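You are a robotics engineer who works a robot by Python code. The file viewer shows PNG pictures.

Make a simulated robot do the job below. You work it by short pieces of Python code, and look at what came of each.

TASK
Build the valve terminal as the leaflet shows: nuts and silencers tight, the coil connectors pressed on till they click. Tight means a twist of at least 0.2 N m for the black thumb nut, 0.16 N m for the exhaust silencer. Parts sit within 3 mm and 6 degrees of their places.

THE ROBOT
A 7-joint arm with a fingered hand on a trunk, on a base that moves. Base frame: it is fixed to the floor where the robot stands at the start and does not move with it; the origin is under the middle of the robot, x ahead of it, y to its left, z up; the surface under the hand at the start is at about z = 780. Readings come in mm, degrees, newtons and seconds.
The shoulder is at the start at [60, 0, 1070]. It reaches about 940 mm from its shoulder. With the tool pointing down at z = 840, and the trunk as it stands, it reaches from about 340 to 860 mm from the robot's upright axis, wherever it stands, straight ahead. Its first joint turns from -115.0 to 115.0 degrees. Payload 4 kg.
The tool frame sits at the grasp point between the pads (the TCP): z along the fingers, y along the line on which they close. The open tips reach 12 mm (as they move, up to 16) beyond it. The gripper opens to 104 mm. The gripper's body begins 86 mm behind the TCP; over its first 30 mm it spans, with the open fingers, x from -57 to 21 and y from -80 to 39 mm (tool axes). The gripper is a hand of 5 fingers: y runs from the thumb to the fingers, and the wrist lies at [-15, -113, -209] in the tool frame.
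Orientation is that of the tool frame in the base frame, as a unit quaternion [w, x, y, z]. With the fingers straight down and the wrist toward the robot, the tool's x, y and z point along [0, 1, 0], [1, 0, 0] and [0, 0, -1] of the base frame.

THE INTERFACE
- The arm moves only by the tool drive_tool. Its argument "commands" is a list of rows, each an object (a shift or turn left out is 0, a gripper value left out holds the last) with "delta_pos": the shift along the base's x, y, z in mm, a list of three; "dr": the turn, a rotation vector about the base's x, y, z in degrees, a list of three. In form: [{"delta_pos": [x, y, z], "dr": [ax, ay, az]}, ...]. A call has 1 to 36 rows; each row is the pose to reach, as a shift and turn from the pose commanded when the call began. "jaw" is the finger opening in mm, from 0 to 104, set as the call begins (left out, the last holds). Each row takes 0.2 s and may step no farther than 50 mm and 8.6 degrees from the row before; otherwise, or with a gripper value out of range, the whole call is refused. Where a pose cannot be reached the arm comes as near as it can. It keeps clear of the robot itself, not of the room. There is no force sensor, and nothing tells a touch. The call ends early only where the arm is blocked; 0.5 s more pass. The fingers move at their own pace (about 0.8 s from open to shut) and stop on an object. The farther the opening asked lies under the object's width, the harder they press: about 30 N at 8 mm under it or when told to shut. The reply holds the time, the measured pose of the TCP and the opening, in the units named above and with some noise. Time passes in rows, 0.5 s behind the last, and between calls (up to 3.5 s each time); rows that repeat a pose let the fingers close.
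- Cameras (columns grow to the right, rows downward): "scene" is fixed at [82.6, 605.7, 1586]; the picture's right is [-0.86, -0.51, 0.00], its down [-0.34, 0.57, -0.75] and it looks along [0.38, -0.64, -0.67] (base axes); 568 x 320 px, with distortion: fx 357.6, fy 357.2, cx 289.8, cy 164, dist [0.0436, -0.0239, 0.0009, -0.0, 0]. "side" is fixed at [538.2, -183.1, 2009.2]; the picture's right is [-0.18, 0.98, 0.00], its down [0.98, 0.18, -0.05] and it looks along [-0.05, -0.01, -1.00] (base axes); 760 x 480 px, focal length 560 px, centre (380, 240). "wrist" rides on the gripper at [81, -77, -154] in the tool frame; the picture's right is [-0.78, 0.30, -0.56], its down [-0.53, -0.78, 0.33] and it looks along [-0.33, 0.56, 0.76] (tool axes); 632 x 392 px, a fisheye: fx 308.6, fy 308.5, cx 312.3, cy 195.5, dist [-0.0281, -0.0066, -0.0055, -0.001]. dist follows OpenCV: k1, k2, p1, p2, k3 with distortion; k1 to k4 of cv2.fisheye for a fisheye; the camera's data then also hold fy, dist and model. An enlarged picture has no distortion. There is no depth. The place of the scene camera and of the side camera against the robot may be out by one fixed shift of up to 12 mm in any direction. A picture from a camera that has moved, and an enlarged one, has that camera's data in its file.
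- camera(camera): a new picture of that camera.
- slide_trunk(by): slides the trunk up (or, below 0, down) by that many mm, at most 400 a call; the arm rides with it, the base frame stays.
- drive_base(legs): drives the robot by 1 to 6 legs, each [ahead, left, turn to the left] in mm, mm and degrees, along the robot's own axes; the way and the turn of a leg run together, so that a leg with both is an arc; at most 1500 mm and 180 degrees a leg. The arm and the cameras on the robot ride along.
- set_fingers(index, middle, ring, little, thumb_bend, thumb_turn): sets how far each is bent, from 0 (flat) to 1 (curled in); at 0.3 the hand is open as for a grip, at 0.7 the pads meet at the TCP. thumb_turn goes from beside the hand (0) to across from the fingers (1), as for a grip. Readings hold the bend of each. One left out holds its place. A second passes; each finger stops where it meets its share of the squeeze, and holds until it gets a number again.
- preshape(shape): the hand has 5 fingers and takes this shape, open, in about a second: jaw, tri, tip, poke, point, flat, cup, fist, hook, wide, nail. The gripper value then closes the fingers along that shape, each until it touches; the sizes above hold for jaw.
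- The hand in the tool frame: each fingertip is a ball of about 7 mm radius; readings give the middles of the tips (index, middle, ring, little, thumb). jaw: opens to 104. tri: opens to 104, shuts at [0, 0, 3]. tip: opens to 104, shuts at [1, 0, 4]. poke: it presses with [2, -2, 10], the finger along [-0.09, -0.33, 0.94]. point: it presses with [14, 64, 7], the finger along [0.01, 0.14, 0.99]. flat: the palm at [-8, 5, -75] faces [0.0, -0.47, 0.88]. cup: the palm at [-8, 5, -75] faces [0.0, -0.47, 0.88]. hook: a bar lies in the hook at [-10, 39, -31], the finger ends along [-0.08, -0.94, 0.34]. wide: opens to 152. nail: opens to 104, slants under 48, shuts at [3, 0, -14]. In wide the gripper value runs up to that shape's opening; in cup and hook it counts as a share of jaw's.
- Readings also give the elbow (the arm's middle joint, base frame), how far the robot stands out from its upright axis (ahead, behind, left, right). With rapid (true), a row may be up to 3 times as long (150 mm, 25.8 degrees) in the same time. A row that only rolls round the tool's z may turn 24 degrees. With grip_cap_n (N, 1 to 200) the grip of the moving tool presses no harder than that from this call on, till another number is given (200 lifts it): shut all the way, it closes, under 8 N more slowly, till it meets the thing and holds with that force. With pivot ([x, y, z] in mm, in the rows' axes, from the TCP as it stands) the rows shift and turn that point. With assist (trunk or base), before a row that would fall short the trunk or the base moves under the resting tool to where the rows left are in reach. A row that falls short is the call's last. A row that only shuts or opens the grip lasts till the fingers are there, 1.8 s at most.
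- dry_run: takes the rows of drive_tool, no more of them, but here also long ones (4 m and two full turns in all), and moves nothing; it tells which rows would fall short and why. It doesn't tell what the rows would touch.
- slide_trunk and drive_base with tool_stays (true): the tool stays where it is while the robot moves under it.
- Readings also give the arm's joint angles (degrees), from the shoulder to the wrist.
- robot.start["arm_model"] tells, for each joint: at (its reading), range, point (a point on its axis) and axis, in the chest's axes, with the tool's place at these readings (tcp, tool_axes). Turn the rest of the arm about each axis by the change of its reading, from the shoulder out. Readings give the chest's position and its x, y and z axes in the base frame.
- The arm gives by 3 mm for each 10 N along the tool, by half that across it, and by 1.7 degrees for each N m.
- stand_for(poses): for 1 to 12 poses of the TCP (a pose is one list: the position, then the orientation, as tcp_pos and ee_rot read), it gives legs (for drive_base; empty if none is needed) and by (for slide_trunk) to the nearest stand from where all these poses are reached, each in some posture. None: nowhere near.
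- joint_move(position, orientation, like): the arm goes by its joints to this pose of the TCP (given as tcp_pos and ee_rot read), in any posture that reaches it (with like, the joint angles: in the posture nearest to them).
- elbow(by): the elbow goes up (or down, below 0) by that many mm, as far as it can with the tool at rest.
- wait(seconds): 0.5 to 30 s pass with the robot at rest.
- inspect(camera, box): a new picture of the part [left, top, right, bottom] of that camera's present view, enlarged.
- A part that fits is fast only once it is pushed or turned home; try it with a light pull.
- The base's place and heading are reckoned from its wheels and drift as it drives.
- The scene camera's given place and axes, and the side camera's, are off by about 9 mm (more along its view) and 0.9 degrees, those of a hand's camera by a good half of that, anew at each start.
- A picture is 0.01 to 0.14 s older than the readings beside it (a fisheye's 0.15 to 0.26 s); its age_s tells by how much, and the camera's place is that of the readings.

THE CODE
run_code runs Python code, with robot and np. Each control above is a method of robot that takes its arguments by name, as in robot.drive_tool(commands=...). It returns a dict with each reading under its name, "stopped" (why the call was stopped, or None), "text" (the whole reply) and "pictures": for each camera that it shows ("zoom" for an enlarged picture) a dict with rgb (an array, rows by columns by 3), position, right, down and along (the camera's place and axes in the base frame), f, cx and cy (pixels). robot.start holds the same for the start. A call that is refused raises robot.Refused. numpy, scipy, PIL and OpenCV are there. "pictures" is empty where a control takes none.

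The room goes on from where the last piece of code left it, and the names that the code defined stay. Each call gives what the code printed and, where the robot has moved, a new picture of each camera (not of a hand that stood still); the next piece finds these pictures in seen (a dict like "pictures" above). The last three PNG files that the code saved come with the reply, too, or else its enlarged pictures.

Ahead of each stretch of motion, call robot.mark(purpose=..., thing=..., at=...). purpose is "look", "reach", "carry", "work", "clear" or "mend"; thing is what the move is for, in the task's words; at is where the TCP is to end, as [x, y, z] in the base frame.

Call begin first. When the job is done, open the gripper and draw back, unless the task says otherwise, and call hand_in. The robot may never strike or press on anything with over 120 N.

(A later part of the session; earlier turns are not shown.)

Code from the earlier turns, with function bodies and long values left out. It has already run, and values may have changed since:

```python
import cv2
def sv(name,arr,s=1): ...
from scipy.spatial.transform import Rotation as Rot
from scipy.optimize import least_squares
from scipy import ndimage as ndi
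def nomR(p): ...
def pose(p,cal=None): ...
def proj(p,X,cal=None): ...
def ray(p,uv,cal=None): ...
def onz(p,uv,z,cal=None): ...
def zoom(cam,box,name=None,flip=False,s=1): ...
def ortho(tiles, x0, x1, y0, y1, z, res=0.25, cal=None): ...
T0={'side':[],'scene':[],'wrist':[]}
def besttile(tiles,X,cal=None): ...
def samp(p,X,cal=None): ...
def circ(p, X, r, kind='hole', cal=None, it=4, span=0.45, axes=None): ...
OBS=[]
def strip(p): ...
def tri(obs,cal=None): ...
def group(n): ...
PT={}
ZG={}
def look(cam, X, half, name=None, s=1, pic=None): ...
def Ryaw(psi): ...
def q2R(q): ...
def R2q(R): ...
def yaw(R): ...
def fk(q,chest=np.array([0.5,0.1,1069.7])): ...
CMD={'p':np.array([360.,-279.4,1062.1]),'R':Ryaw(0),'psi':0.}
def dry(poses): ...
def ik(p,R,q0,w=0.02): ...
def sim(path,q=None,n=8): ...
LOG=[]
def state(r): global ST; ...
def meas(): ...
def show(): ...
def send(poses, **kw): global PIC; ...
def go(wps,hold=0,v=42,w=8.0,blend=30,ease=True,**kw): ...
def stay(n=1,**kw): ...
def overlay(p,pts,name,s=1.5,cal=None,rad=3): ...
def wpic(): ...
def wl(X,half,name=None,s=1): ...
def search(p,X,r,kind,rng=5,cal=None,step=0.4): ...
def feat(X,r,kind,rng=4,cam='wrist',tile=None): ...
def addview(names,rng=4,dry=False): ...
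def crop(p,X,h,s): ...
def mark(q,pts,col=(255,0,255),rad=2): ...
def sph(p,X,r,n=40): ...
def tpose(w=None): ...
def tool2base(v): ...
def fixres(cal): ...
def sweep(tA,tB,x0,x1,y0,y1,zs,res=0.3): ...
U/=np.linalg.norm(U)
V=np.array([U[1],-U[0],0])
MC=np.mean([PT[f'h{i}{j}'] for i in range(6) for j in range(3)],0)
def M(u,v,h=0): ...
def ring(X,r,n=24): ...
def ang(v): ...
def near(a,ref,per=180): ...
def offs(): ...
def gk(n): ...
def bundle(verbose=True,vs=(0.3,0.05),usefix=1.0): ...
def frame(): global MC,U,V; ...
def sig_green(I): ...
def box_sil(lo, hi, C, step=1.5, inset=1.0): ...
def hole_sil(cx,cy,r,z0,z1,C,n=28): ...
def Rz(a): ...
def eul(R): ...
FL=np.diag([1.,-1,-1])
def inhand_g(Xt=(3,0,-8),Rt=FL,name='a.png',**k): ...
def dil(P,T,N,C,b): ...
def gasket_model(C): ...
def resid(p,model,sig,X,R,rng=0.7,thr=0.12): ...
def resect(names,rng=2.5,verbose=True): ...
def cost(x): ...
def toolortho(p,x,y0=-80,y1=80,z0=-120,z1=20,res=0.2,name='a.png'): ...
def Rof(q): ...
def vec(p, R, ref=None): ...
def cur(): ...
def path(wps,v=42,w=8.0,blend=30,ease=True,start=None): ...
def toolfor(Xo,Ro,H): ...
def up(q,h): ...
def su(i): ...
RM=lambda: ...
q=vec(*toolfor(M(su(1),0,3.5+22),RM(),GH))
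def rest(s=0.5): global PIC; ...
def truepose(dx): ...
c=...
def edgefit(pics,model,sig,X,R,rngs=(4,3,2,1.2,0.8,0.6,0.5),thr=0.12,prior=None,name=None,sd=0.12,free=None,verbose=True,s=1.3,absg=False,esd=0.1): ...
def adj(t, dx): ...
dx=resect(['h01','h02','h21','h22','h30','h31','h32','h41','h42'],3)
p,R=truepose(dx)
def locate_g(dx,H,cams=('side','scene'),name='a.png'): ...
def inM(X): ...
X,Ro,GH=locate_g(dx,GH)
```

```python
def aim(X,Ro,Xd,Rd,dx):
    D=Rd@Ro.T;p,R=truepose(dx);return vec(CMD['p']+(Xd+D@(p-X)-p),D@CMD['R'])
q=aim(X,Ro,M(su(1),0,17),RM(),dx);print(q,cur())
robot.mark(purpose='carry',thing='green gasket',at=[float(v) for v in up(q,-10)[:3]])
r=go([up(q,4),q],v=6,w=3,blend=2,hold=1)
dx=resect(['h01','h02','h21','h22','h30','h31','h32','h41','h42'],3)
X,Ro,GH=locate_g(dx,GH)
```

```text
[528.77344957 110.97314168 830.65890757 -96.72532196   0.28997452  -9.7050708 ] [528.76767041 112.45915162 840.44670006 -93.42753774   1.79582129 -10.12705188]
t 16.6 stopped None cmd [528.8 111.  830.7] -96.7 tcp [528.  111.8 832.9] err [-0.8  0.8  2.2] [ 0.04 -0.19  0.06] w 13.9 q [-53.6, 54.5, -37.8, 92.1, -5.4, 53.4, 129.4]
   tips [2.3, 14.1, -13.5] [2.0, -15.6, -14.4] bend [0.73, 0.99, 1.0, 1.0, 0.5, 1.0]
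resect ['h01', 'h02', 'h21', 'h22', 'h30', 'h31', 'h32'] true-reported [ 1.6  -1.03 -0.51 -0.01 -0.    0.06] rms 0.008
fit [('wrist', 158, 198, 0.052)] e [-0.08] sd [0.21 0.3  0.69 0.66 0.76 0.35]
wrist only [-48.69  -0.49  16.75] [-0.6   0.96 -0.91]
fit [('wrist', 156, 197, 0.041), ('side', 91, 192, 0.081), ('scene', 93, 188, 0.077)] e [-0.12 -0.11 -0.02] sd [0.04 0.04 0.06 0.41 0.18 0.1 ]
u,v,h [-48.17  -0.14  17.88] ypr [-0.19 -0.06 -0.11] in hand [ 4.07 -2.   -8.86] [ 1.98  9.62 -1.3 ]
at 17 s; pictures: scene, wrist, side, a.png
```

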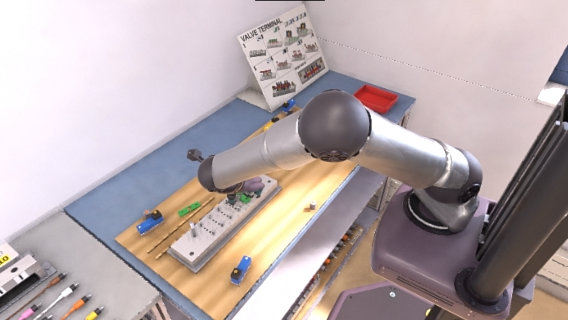

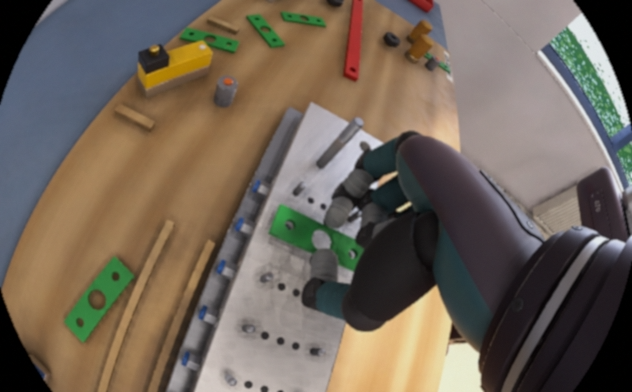

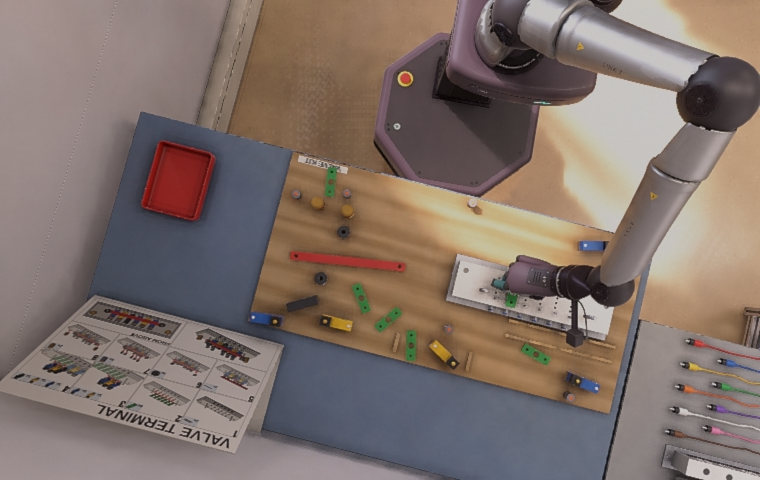

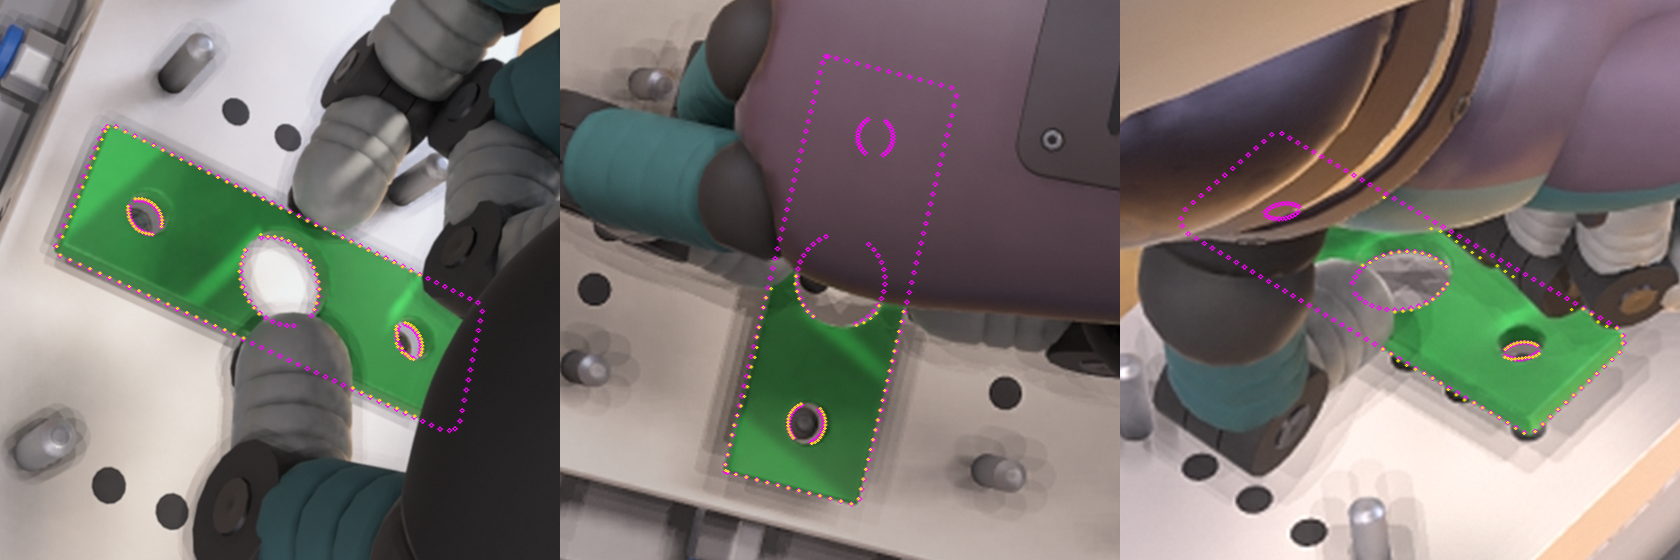

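```python
q=aim(X,Ro,M(su(1),0,5.0),RM(),dx)
r=go([q],v=5,w=3)
dx=resect(['h01','h02','h21','h22','h30','h31','h32','h41','h42'],3)
X,Ro,GH=locate_g(dx,GH)
```

```text
t 18.2 stopped None cmd [528.9 111.1 817.8] -96.5 tcp [529.1 113.8 819.8] err [0.2 2.7 2. ] [-0.07 -0.25 -0.14] w 13.9 q [-53.4, 56.0, -37.3, 91.9, -4.9, 52.3, 129.9]
   tips [2.3, 14.1, -13.5] [2.0, -15.6, -14.4] bend [0.73, 0.99, 1.0, 1.0, 0.5, 1.0]
resect ['h02', 'h22', 'h30', 'h31', 'h32'] true-reported [-0.09 -1.12  0.55  0.   -0.    0.01] rms 0.012
fit [('wrist', 131, 197, 0.032)] e [-0.04] sd [0.22 0.32 0.74 0.66 0.86 0.39]
wrist only [-48.65  -0.55   4.72] [-0.04 -0.19 -1.01]
fit [('wrist', 130, 197, 0.04), ('side', 83, 192, 0.121), ('scene', 83, 189, 0.117)] e [-0.07 -0.09  0.03] sd [0.05 0.04 0.07 0.44 0.21 0.12]
u,v,h [-48.24  -0.18   5.61] ypr [-0.13 -0.21 -0.32] in hand [ 3.91 -1.91 -8.59] [ 2.01  9.47 -1.46]
at 18 s; pictures: scene, wrist, side, a.png
```

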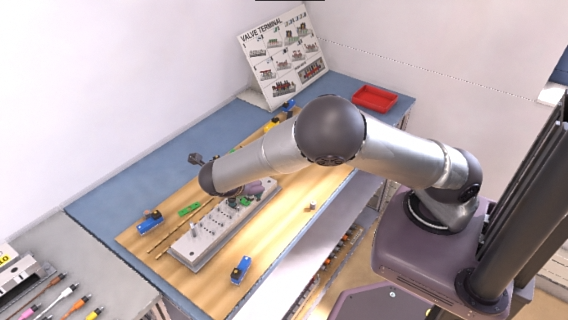

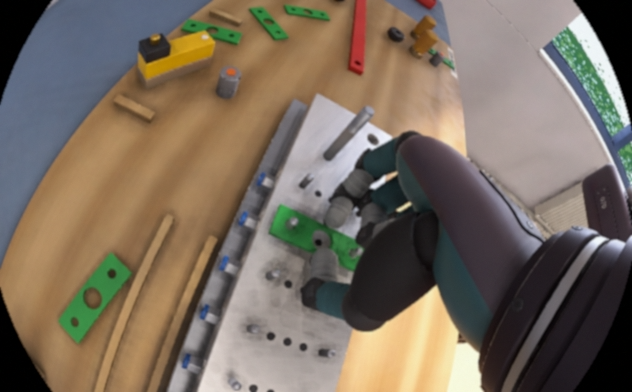

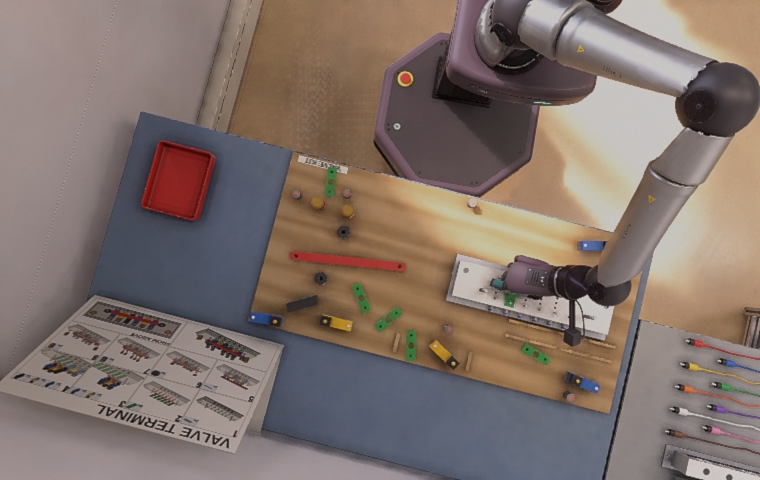

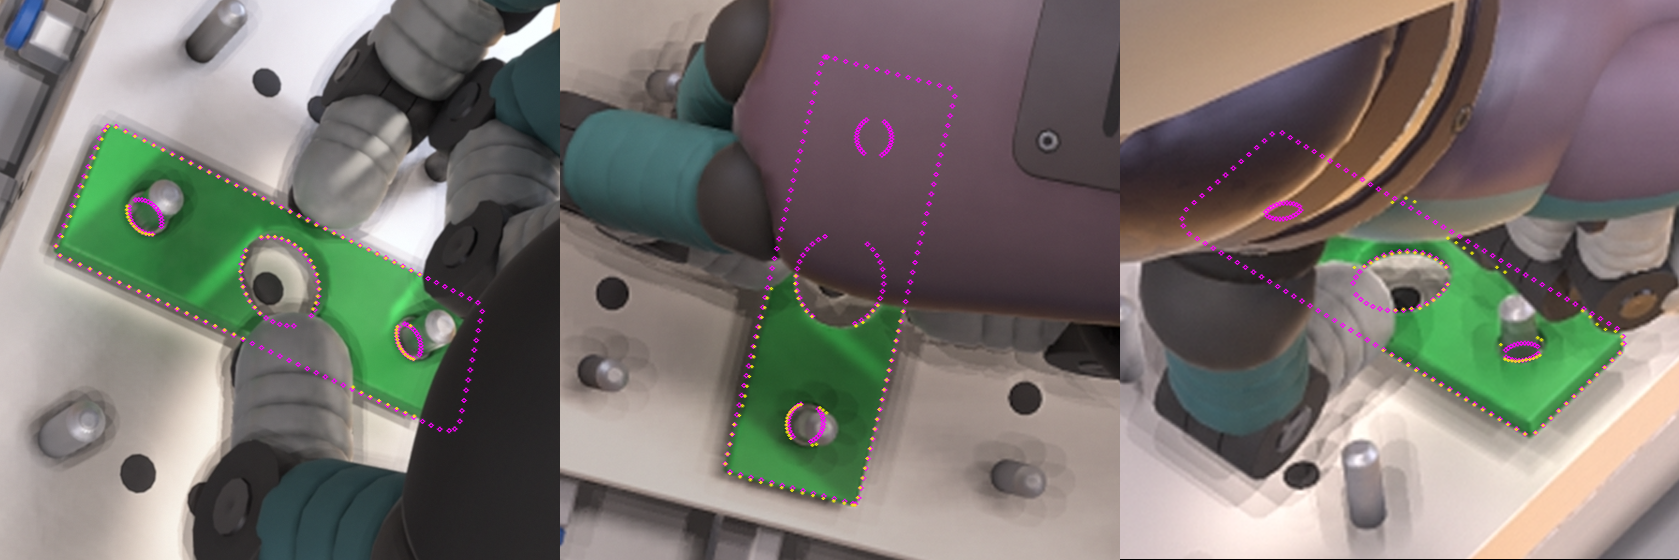

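```python
ZB=ZG['G']-4.0
def pickpose(n,off=0.0,ref=-90):
    c,a=gk(n);psi=near(a+90,ref);t=c-Ryaw(psi)@[3.0-off,-1.0,0];t[2]=ZG['G']-10.4
    return np.array([*t,psi,0,0])
def slow(q,hs): return [(up(q,h)[:3],Rof(q),q[3]) for h in hs]
def release(w=26):
    r=stay(1,jaw=w)
def run(P,**k): r=send(P,**k);show();return r
robot.mark(purpose='clear',thing='green gasket',at=[float(v) for v in up(cur(),80)[:3]])
release()
q=pickpose('g2');c=cur()
robot.mark(purpose='reach',thing='green gasket',at=[float(v) for v in q[:3]])
r=run(path([up(c,85),(q[0],q[1]+60,895,q[3]-8,0,0),up(q,45),up(q,3)],blend=40)+slow(q,(1.2,0)),jaw=30)
b=wl(tool2base([0,0,-10]),45,'a.png',1.2)
c=look('side',M(su(1),0,4),40,'b.png')
```

```text
t 19.7 stopped None cmd [528.9 111.1 817.8] -96.5 tcp [530.  112.2 819.3] err [1.1 1.1 1.5] [-0.06 -0.14 -0.13] w 25.0 q [-53.4, 56.2, -37.2, 91.8, -4.9, 52.3, 129.9]
   tips [1.6, 19.9, -13.0] [1.8, -20.6, -14.4] bend [0.71, 0.93, 0.96, 0.98, 0.5, 1.0]
t 23.4 stopped None cmd [ 597.5 -199.7  779.7] -58.1 tcp [ 598.2 -198.9  780.8] err [0.7 0.8 1.1] [-0.14  0.08 -0.19] w 29.1 q [-8.9, 58.2, -31.2, 92.8, -19.3, 10.5, 73.2]
   tips [2.2, 21.8, -14.5] [2.0, -22.2, -15.2] bend [0.7, 0.93, 0.95, 0.96, 0.5, 1.0]
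at 23 s; pictures: scene, wrist, side, a.png, b.png
```

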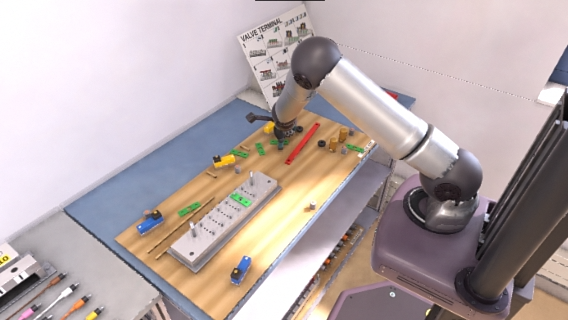

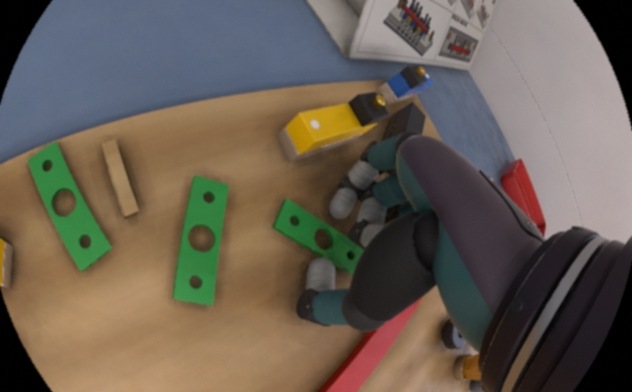

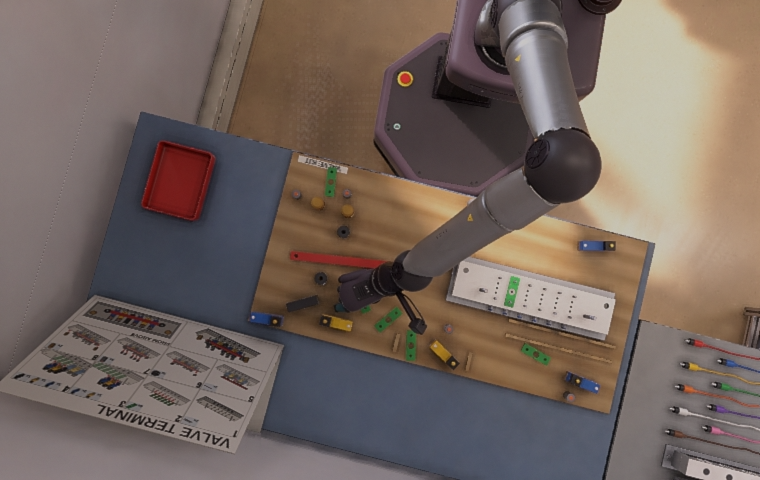

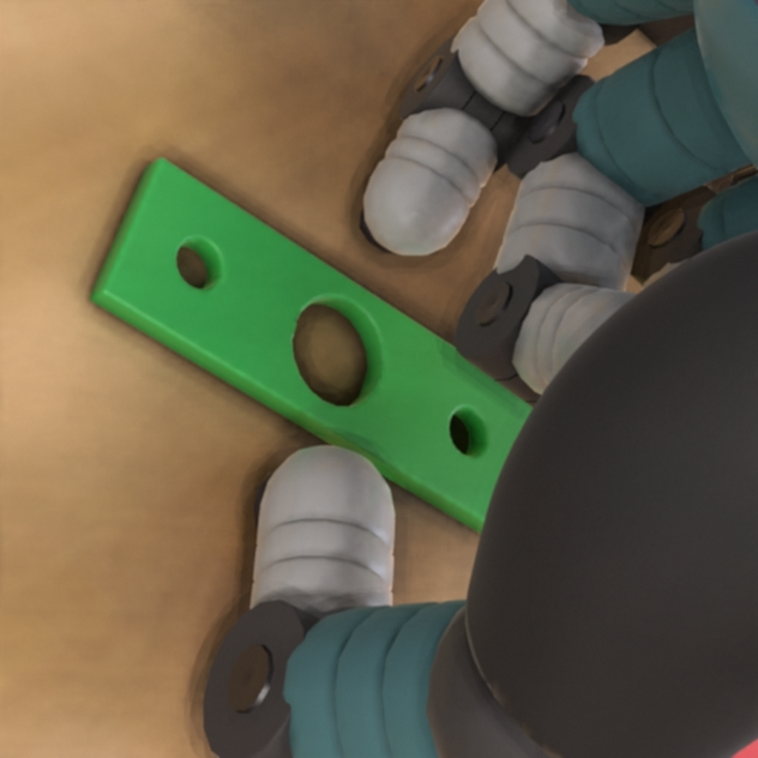

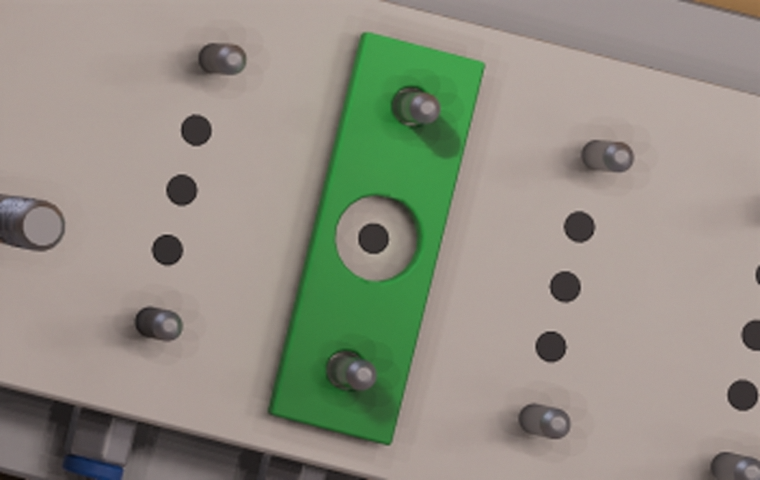

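```python
addview(['g2b','g2c','g3a','g3b','g3c','g4a','g4b','g4c','y1d'],3)
GH0=(np.array([3.8,-1.8,-8.7]),FL@Rot.from_euler('ZYX',[1.0,9.5,-1.3],degrees=True).as_matrix())
def lift(hs=(4,10,18,26)): c=cur();return slow(c,hs),up(c,hs[-1])
def carry_g(i,H=GH0,via=None,zt=900,hover=22):
    q=vec(*toolfor(M(su(i),0,hover),RM(),H));c=cur()
    robot.mark(purpose='carry',thing='green gasket',at=[float(v) for v in q[:3]])
    P,s=lift()
    wp=[(c[0],c[1]+10,zt,c[3]+0.1*(q[3]-c[3]),0,0),(q[0],q[1],zt+5,*q[3:]),q] if via is None else via+[q]
    Q=path(wp,v=38,blend=40,start=s);return run(P+Q+[Q[-1]])
r=stay(1,jaw=0,grip_cap_n=5)
r=carry_g(2)
dx=resect(['h01','h02','h11','h30','h31','h32','h40','h41','h42','h51','h52'],3)
X,Ro,GH=locate_g(dx,GH0)
```

```text
g2b [-0.78 -0.35] r3.39 e0.06 s64; g2c [-0.95  0.04] r6.91 e0.11 s44; g3a [-0.71  0.36] r2.81 e0.07 s105; g3b [-0.83 -0.11] r3.10 e0.04 s80; g3c [-0.93  0.54] r6.52 e0.10 s81; g4a [-0.96 -0.19] r2.92 e0.04 s109; g4b [-0.73 -0.18] r3.10 e0.04 s94; g4c [-1.22 -0.29] r6.63 e0.13 s76; y1d [-0.99 -0.19] r2.96 e0.03 s202
t 24.5 stopped None cmd [ 597.5 -199.7  779.7] -58.1 tcp [ 597.3 -199.7  780.1] err [-0.2  0.   0.4] [-0.14  0.08 -0.08] w 16.7 q [-8.9, 58.3, -31.2, 92.8, -19.3, 10.5, 73.2]
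   tips [2.4, 13.1, -14.2] [2.0, -17.7, -14.3] bend [0.74, 0.93, 0.96, 0.97, 0.5, 1.0]
t 29.1 stopped None cmd [531.1 142.9 835.2] -95.5 tcp [530.9 144.5 836.3] err [-0.2  1.6  1.1] [-0.11 -0.1   0.09] w 15.4 q [-55.5, 55.3, -37.1, 88.6, -5.0, 56.9, 130.3]
   tips [2.9, 14.9, -13.8] [0.9, -16.4, -15.8] bend [0.73, 1.0, 1.0, 1.0, 0.5, 1.0]
resect ['h01', 'h02', 'h11', 'h31', 'h32', 'h40', 'h41', 'h42'] true-reported [-0.2  -0.82 -0.54  0.03  0.    0.12] rms 0.013
fit [('wrist', 151, 199, 0.061)] e [-0.07] sd [0.26 0.36 0.82 0.81 0.84 0.38]
wrist only [-16.85  -1.31  21.  ] [ 1.62  0.17 -1.52]
fit [('wrist', 149, 196, 0.049), ('side', 91, 194, 0.049), ('scene', 86, 189, 0.076)] e [-0.12 -0.07 -0.09] sd [0.04 0.04 0.06 0.43 0.17 0.11]
u,v,h [-16.04  -0.72  22.84] ypr [ 2.25 -1.21  0.17] in hand [ 3.72 -1.86 -8.98] [ 3.23  8.42 -0.56]
at 29 s; pictures: scene, wrist, side, a.png
```

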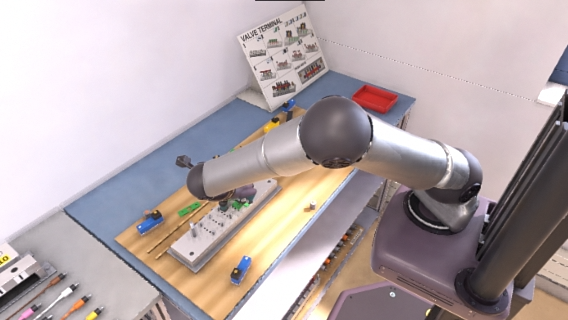

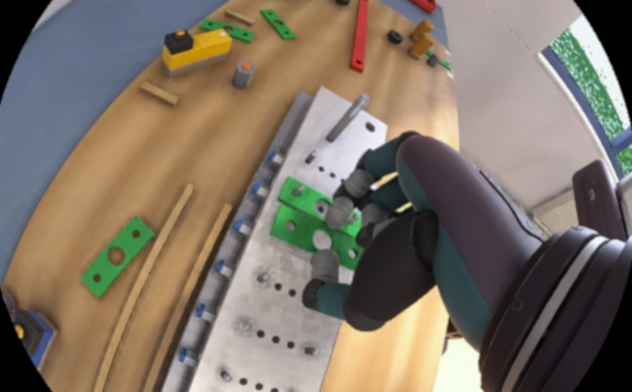

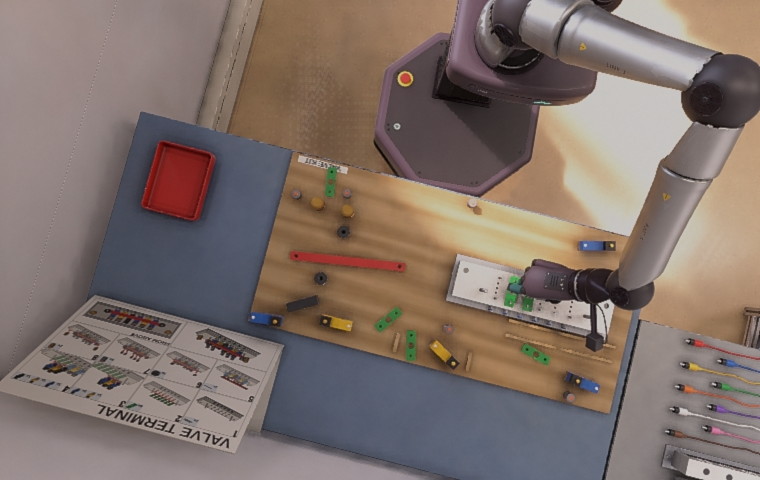

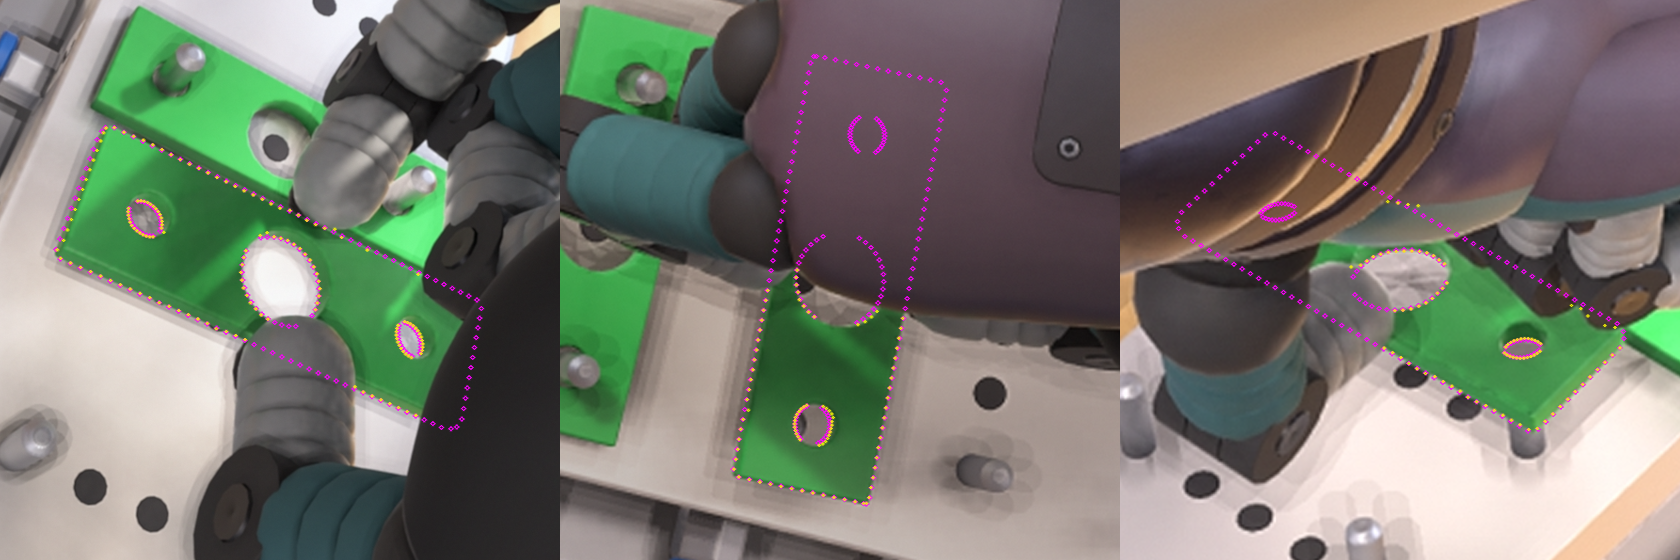

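```python
OBS[:]=[o for o in OBS if o['view']!='wrist04']
def lower_g(i,h=6.0):
    q=aim(X,Ro,M(su(i),0,h),RM(),dx);robot.mark(purpose='carry',thing='green gasket',at=[float(v) for v in q[:3]])
    hs=[x-h for x in(19.5,17.5,15,12,9) if x>h+1.4]+[1.0,0]
    return run(slow(q,hs))
r=lower_g(2)
dx=resect(['h01','h02','h11','h30','h31','h32','h40','h41','h42','h51','h52'],3)
X,Ro,GH=locate_g(dx,GH)
```

```text
t 31.1 stopped None cmd [531.6 142.9 818.4] -97.8 tcp [532.1 144.8 822.4] err [0.5 1.9 4. ] [-0.11 -0.02  0.16] w 0.0 q [-54.0, 57.9, -36.1, 86.2, -3.4, 58.5, 130.9]
   tips [3.2, 3.6, -13.6] [2.4, -9.1, -15.1] bend [0.76, 0.93, 0.95, 0.96, 0.5, 1.0]
resect ['h01', 'h02', 'h31', 'h32', 'h40', 'h41', 'h42'] true-reported [-0.38 -0.12 -1.24  0.    0.01  0.05] rms 0.012
fit [('wrist', 101, 196, 0.048)] e [-0.04] sd [0.32 0.4  0.93 1.   1.03 0.44]
wrist only [-16.51  -1.3    2.1 ] [-0.99  1.2  -2.86]
fit [('wrist', 100, 196, 0.037), ('side', 70, 192, 0.066), ('scene', 82, 192, 0.072)] e [-0.06 -0.02 -0.08] sd [0.05 0.05 0.07 0.67 0.21 0.12]
u,v,h [-15.81  -0.57   3.76] ypr [-0.51  0.11 -0.62] in hand [ 2.8  -2.14 -7.13] [ 2.64  8.49 -1.39]
at 31 s; pictures: scene, wrist, side, a.png
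```

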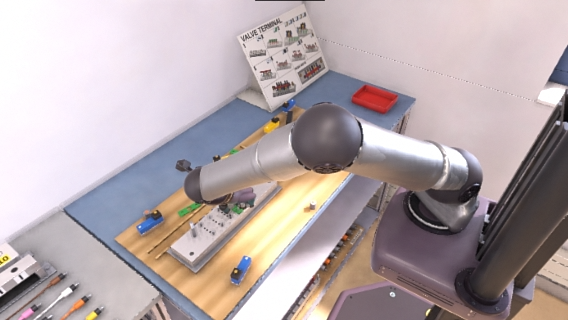

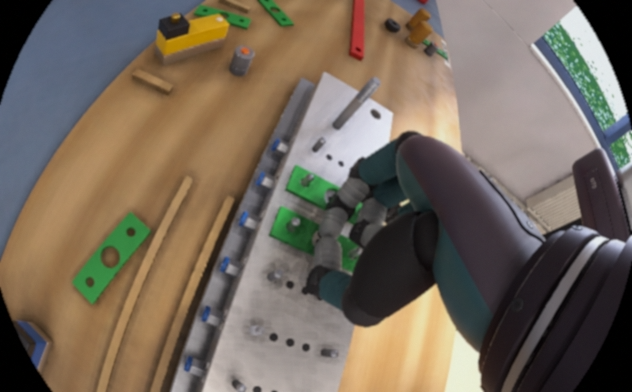

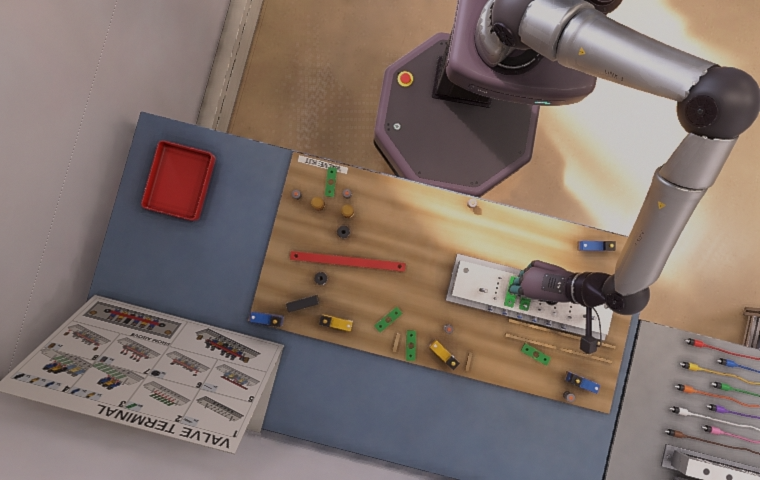

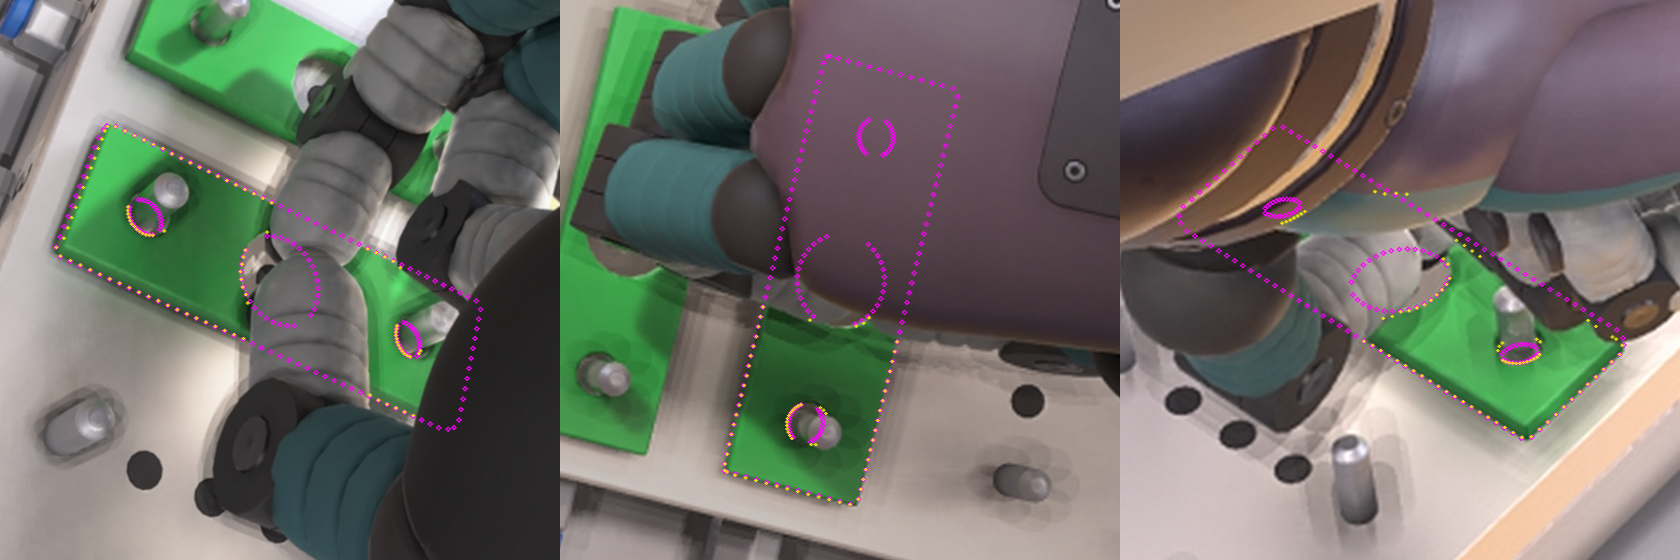

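```python
def gridim(im,x0,y0,res,step=10):
    im=im.copy();H,W=im.shape[:2]
    for y in np.arange(np.ceil(y0/step)*step,y0+W*res,step):
        c=int(round((y-y0)/res));cv2.line(im,(c,0),(c,8),(255,255,0),1)
        if y%20==0: cv2.putText(im,str(int(y)),(c-12,20),0,0.4,(255,255,0))
    for x in np.arange(np.ceil(x0/step)*step,x0+H*res,step):
        c=int(round((x-x0)/res));cv2.line(im,(0,c),(8,c),(255,255,0),1)
        if x%20==0: cv2.putText(im,str(int(x)),(10,c+4),0,0.4,(255,255,0))
        for y in np.arange(np.ceil(y0/step)*step,y0+W*res,step): cv2.circle(im,(int(round((y-y0)/res)),c),1,(255,255,255),-1)
    return im
sv('a.png',gridim(ortho(T0['side'],590,740,-180,80,ZB+5,0.2),590,-180,0.2))
sv('b.png',gridim(ortho(T0['side'],580,750,100,360,ZB+5,0.2),580,100,0.2))
c=look('scene',[690,-10,810],45,'c.png',2)
print({n:PT[n].round(1) for n in PT if n[0] in 'ybcn' or n[-1]=='c'})
```

```text
{'b2d': array([700.2, 320.5, 817.1]), 'b3d': array([407.5, 252.2, 817.1]), 'barA': array([ 533.6, -351.2,  794.1]), 'barB': array([ 518.4, -127.5,  794.1]), 'c1': array([ 403.6, -372.1,  811.9]), 'c2': array([ 383.3, -265.6,  811.9]), 'c3': array([357.4,   3.1, 811.9]), 'c4': array([631.6,  -2.9, 811.9]), 'c5': array([729.2, 273.1, 811.9]), 'g1c': array([560.5, -65.2, 790.1]), 'g2c': array([ 599.6, -197.3,  790.1]), 'g3c': array([ 634.8, -132.2,  790.1]), 'g4c': array([681. , -75.1, 790.1]), 'g5c': array([654.4, 192.7, 790.1]), 'g6c': array([ 362.3, -306. ,  790.1]), 'n1': array([ 465.7, -259.3,  801.7]), 'n2': array([ 572. , -289.7,  801.7]), 'y1d': array([ 659.9, -213.1,  817.1]), 'y2d': array([669.9, -26.9, 817.1])}
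at 31 s; pictures: a.png, b.png, c.png
```

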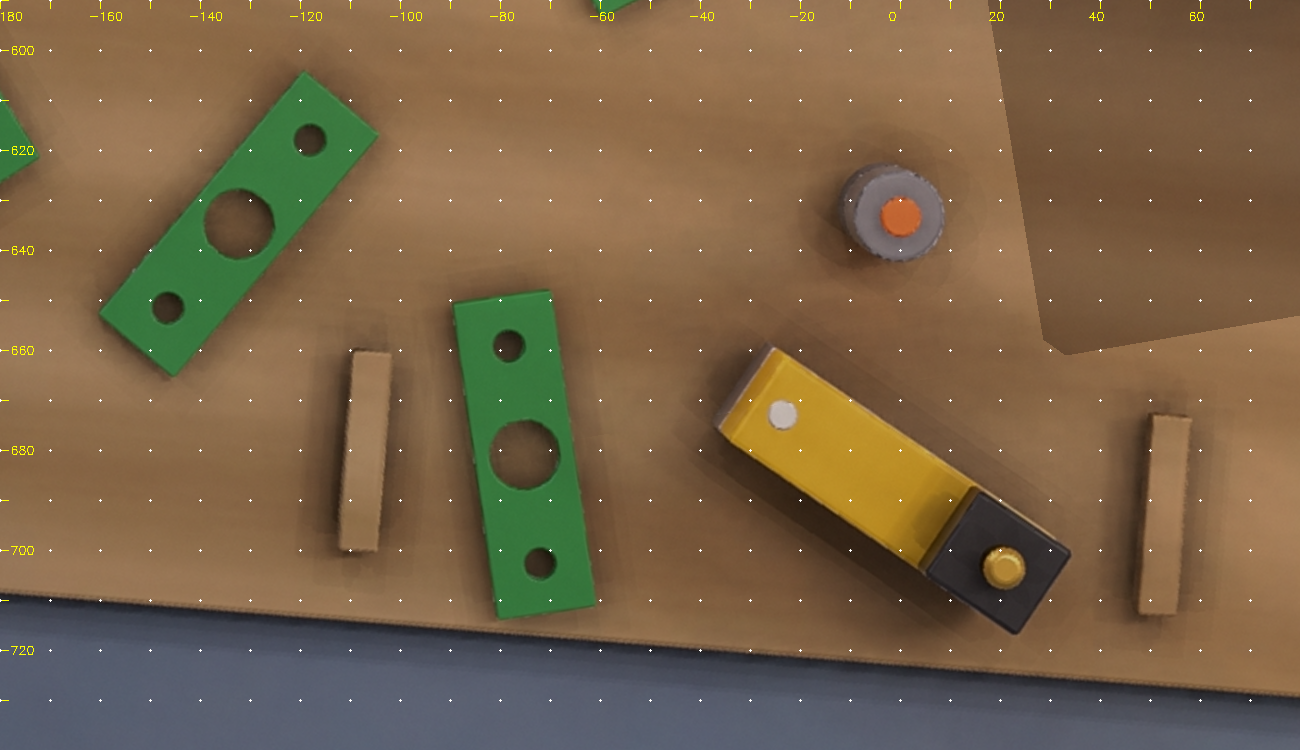

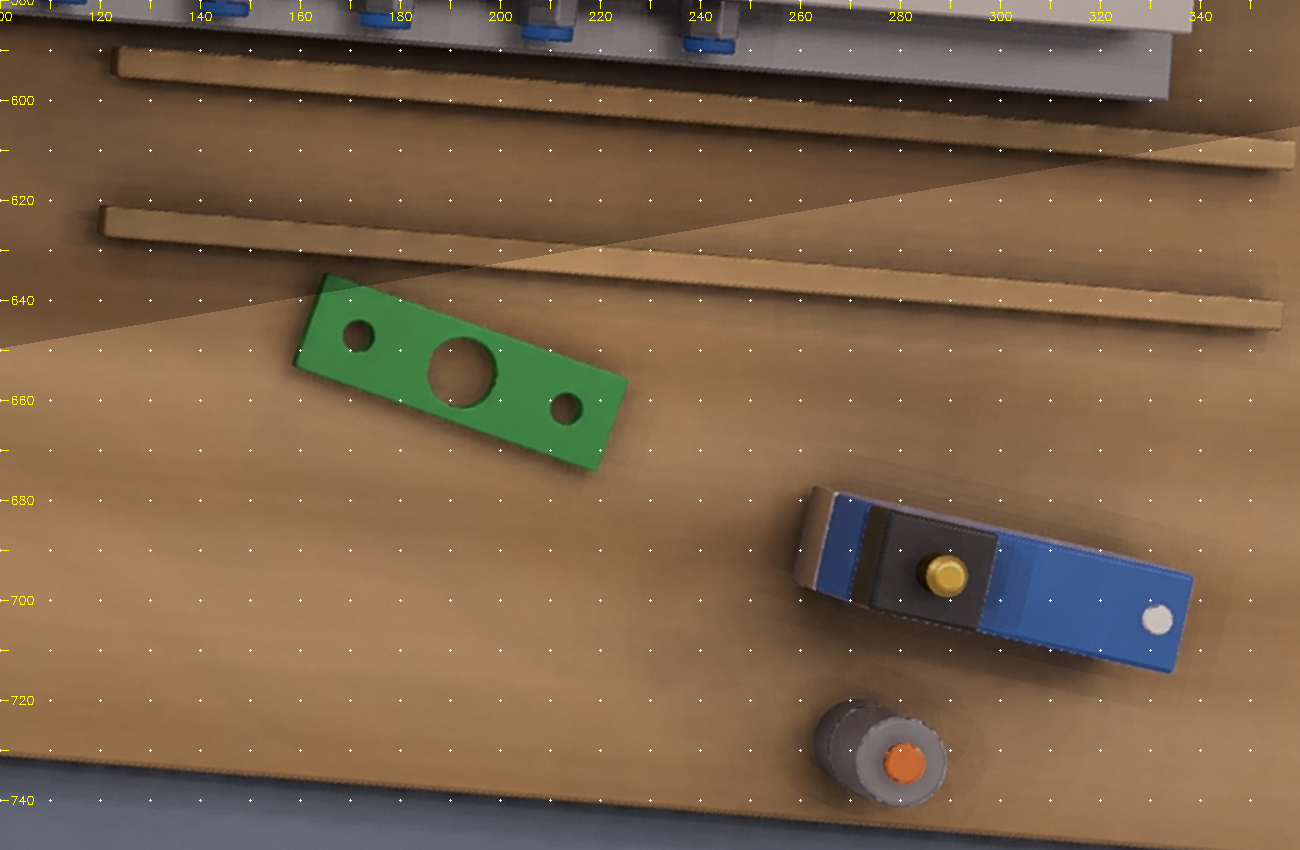

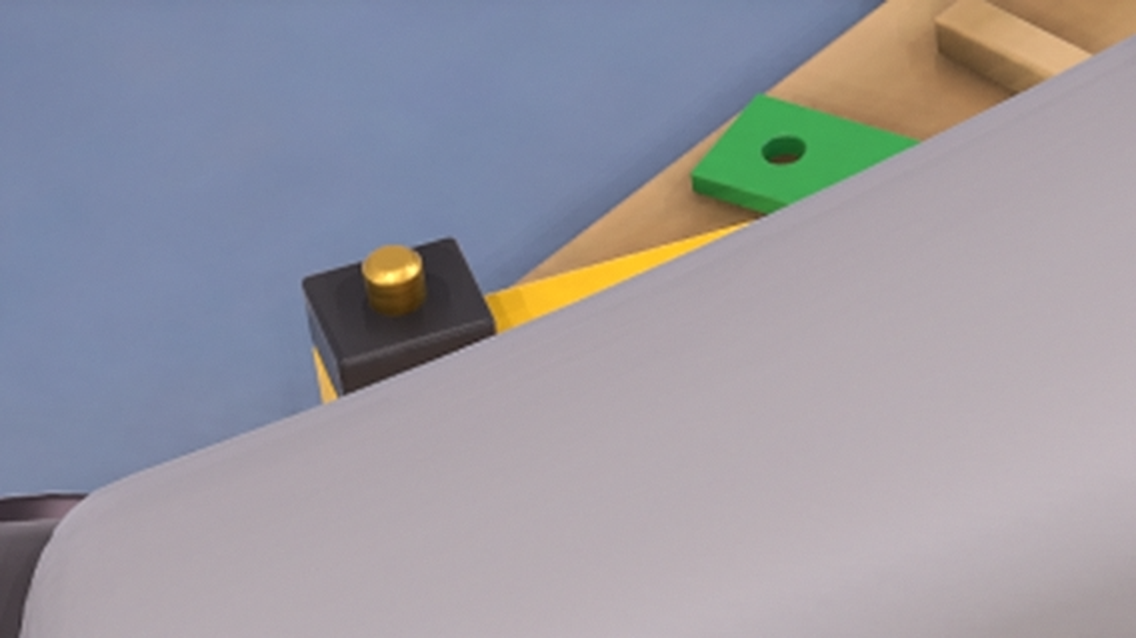

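```python
robot.mark(purpose='clear',thing='green gasket',at=[float(v) for v in up(cur(),35)[:3]])
c=cur();r=run(slow(c,(6,18,35)))
cg,a=gk('g3');psi=near(a,0);t=cg-Ryaw(psi)@[1.0,-1.0,0];q=np.array([t[0],t[1],ZB+14+20,psi,0,0])
robot.mark(purpose='reach',thing='green gasket',at=[float(v) for v in q[:3]])
P=path([up(c,95),(q[0],q[1]+50,905,q[3]-8,0,0),q],blend=45)
r=run(P,jaw=76);print(ST['fingertips'])
b=wl(tool2base([0,0,0]),65,'a.png',1.4)
c_=look('scene',tool2base([0,0,-10]),60,'b.png',2)
```

```text
t 32.4 stopped None cmd [531.6 142.9 853.4] -97.8 tcp [531.7 143.6 854.6] err [0.1 0.7 1.2] [-0.11 -0.02  0.16] w 0.0 q [-54.1, 53.7, -36.2, 86.6, -5.6, 61.7, 130.3]
   tips [4.9, 2.9, -14.0] [4.0, -7.5, -14.8] bend [0.76, 0.99, 1.0, 1.0, 0.5, 1.0]
t 35.5 stopped None cmd [ 634.9 -133.6  820.1] -40.2 tcp [ 635.2 -132.1  821.2] err [0.3 1.5 1.1] [ 0.06  0.15 -0.12] w 78.5 q [-8.1, 50.9, -23.2, 92.3, -24.0, 9.8, 60.8]
   tips [0.3, 45.6, 3.5] [0.0, -46.0, 2.7] bend [0.4, 0.93, 0.95, 0.96, 0.4, 0.99]
[[0.3, 45.6, 3.5], [-9.0, -4.6, -47.0], [-24.4, -7.3, -56.4], [-36.1, -8.8, -62.0], [0.0, -46.0, 2.7]]
at 36 s; pictures: scene, wrist, side, a.png, b.png
```

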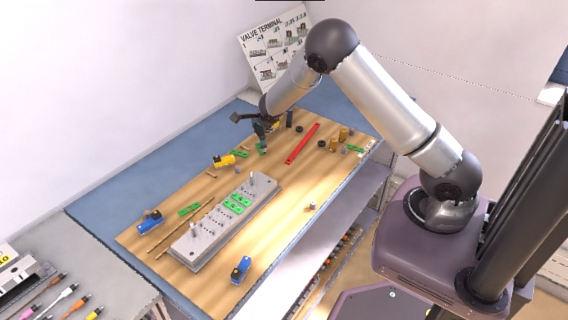

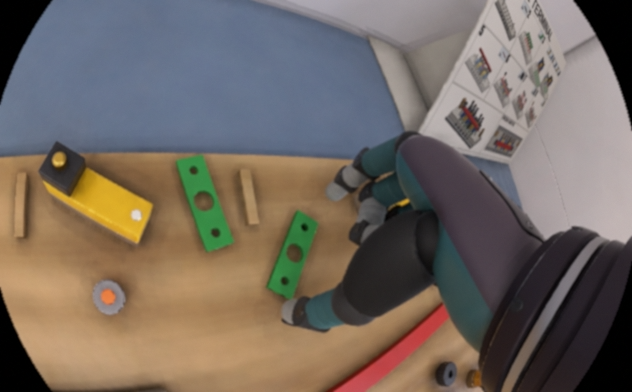

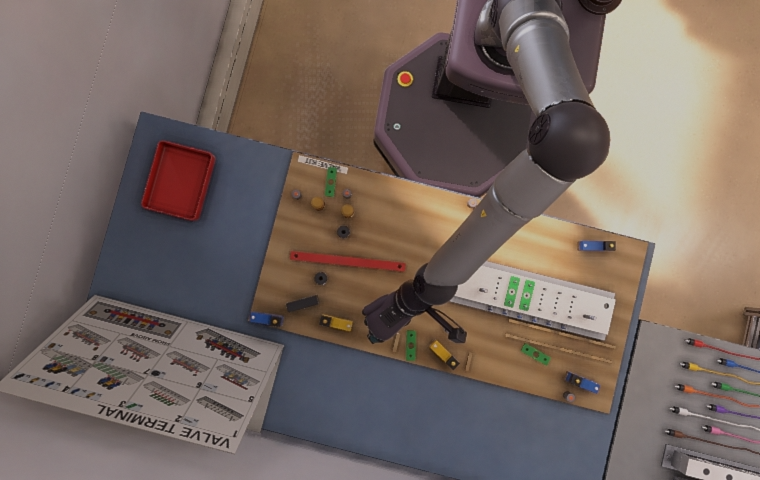

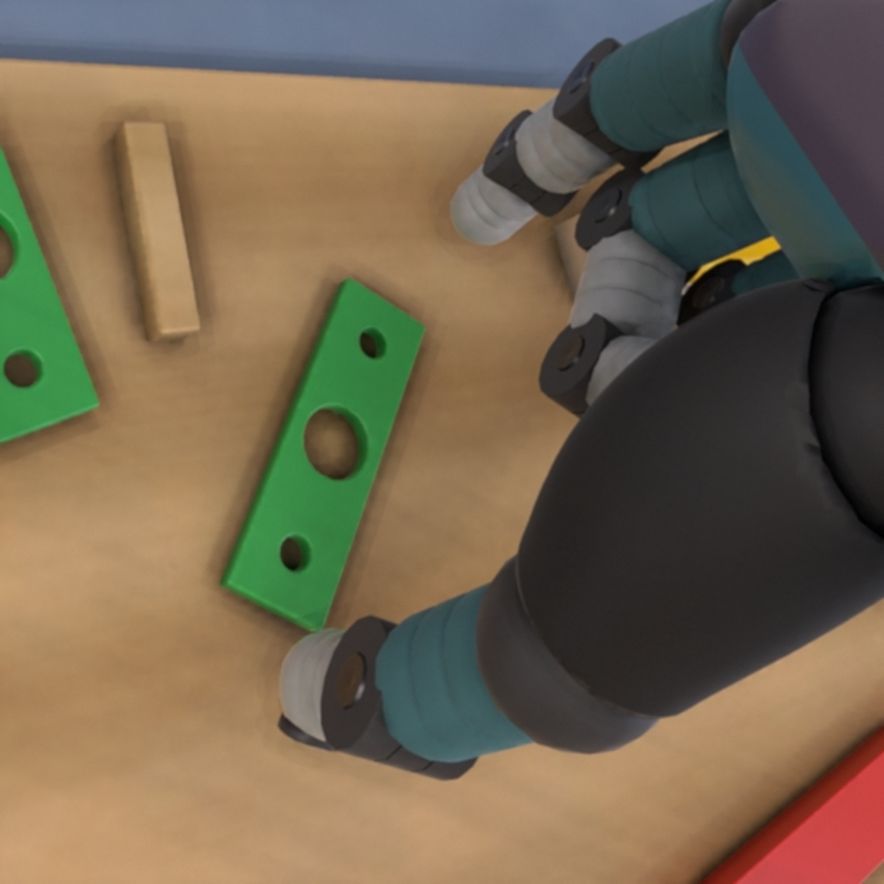

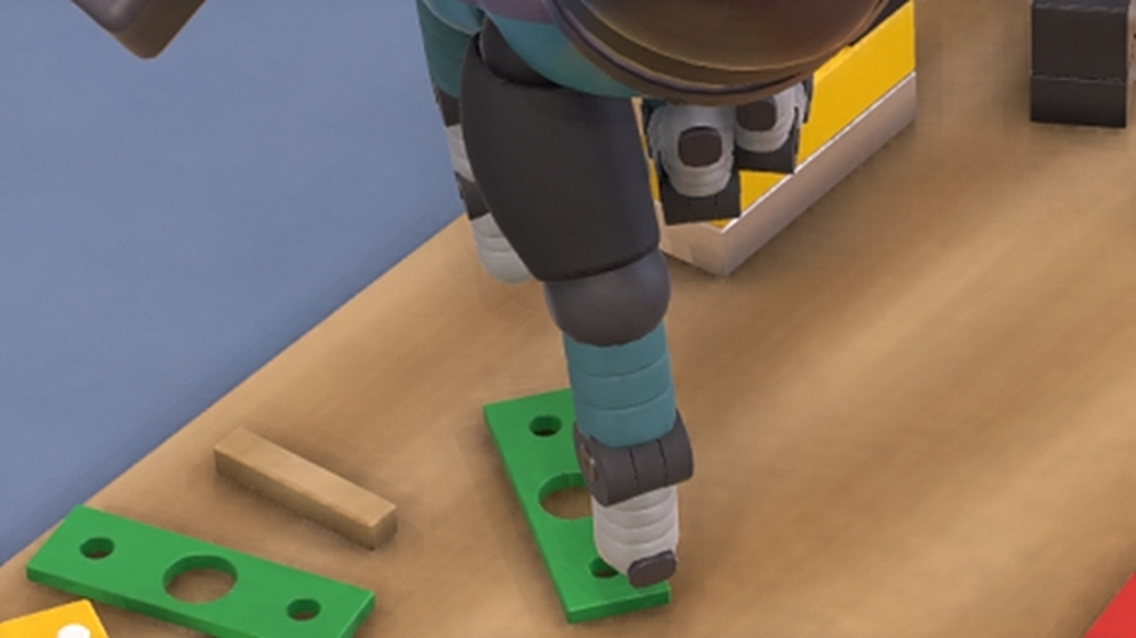

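```python
dx=resect(['g3a','g3b','g3c','g4a','g4b','g4c','c4','y2d'],3);p,R=truepose(dx);off=p-CMD['p'];print(off,eul(R@CMD['R'].T))
def endpose(n,ref=0):
    cg,a=gk(n);psi=near(a,ref);t=cg-Ryaw(psi)@[0.4,-0.3,0];return np.array([t[0],t[1],ZB+10-2.0,psi,0,0])
q=endpose('g3');q[:3]-=off
r=run(slow(q,(18,10,5,2.2,0.8,0)))
dx=resect(['g3a','g3b','g3c','g4a','g4b','g4c','c4','y2d'],3);p,R=truepose(dx);print('true',p,p-CMD['p'],(gk('g3')[0]-p)@R)
r=stay(2,jaw=0,grip_cap_n=5)
robot.mark(purpose='carry',thing='green gasket',at=[float(v) for v in up(q,26)[:3]])
P,s=lift();r=run(P)
GE0=(np.array([0.4,-0.3,5.0]),FL@Rz(-90))
GE=inhand_g(*GE0,prior=np.array([1,1,1,10,10,10]))
```

```text
resect ['g3a', 'g3b', 'g4b', 'c4', 'y2d'] true-reported [-0.99  1.64  0.06 -0.04  0.04 -0.11] rms 0.028
[0.41844263 0.16158654 0.36014356] [-0.2   0.2  -0.01]
t 37.4 stopped None cmd [ 634.3 -132.9  793.8] -40.2 tcp [ 637.  -132.6  799.8] err [2.7 0.3 6. ] [-0.11 -0.3  -0.07] w 72.2 q [-9.3, 54.5, -24.9, 91.8, -23.1, 7.0, 62.2]
   tips [-0.4, 41.7, 4.7] [0.3, -42.8, 3.1] bend [0.43, 0.95, 0.97, 0.99, 0.43, 1.0]
resect ['g3a', 'g3b', 'g3c', 'g4a', 'g4b', 'c4', 'y2d'] true-reported [ 0.69  0.09 -0.16 -0.07 -0.01  0.02] rms 0.022
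true [ 635.74331131 -133.47443008  797.45137576] [ 1.39360168 -0.59597957  3.67784231] [ 0.34057908 -1.55582278  7.32463555]
t 38.1 stopped None cmd [ 634.3 -132.9  793.8] -40.2 tcp [ 636.7 -132.6  799.5] err [2.4 0.3 5.7] [ 0.15 -0.06 -0.12] w 71.1 q [-9.0, 54.4, -24.5, 91.7, -23.2, 7.2, 62.1]
   tips [-0.1, 37.7, 3.0] [0.2, -41.2, 3.0] bend [0.46, 0.99, 1.0, 1.0, 0.44, 1.0]
t 39.6 stopped None cmd [ 634.3 -132.9  819.8] -40.2 tcp [ 635.5 -132.8  821.3] err [1.2 0.1 1.5] [ 0.06  0.15 -0.07] w 53.7 q [-8.4, 51.0, -23.5, 92.4, -23.4, 9.7, 60.4]
   tips [1.8, 32.5, -10.7] [-0.4, -35.9, -7.7] bend [0.57, 0.93, 0.95, 0.96, 0.38, 1.0]
fit [('wrist', 11, 180, 0.391)] e [-0.01] sd [0.75 0.78 0.91 6.99 8.29 4.11]
in hand [-1.08 -0.03  4.16] yaw,pitch,roll [-83.48   4.96  13.12]
at 40 s; pictures: scene, wrist, side, a.png
```

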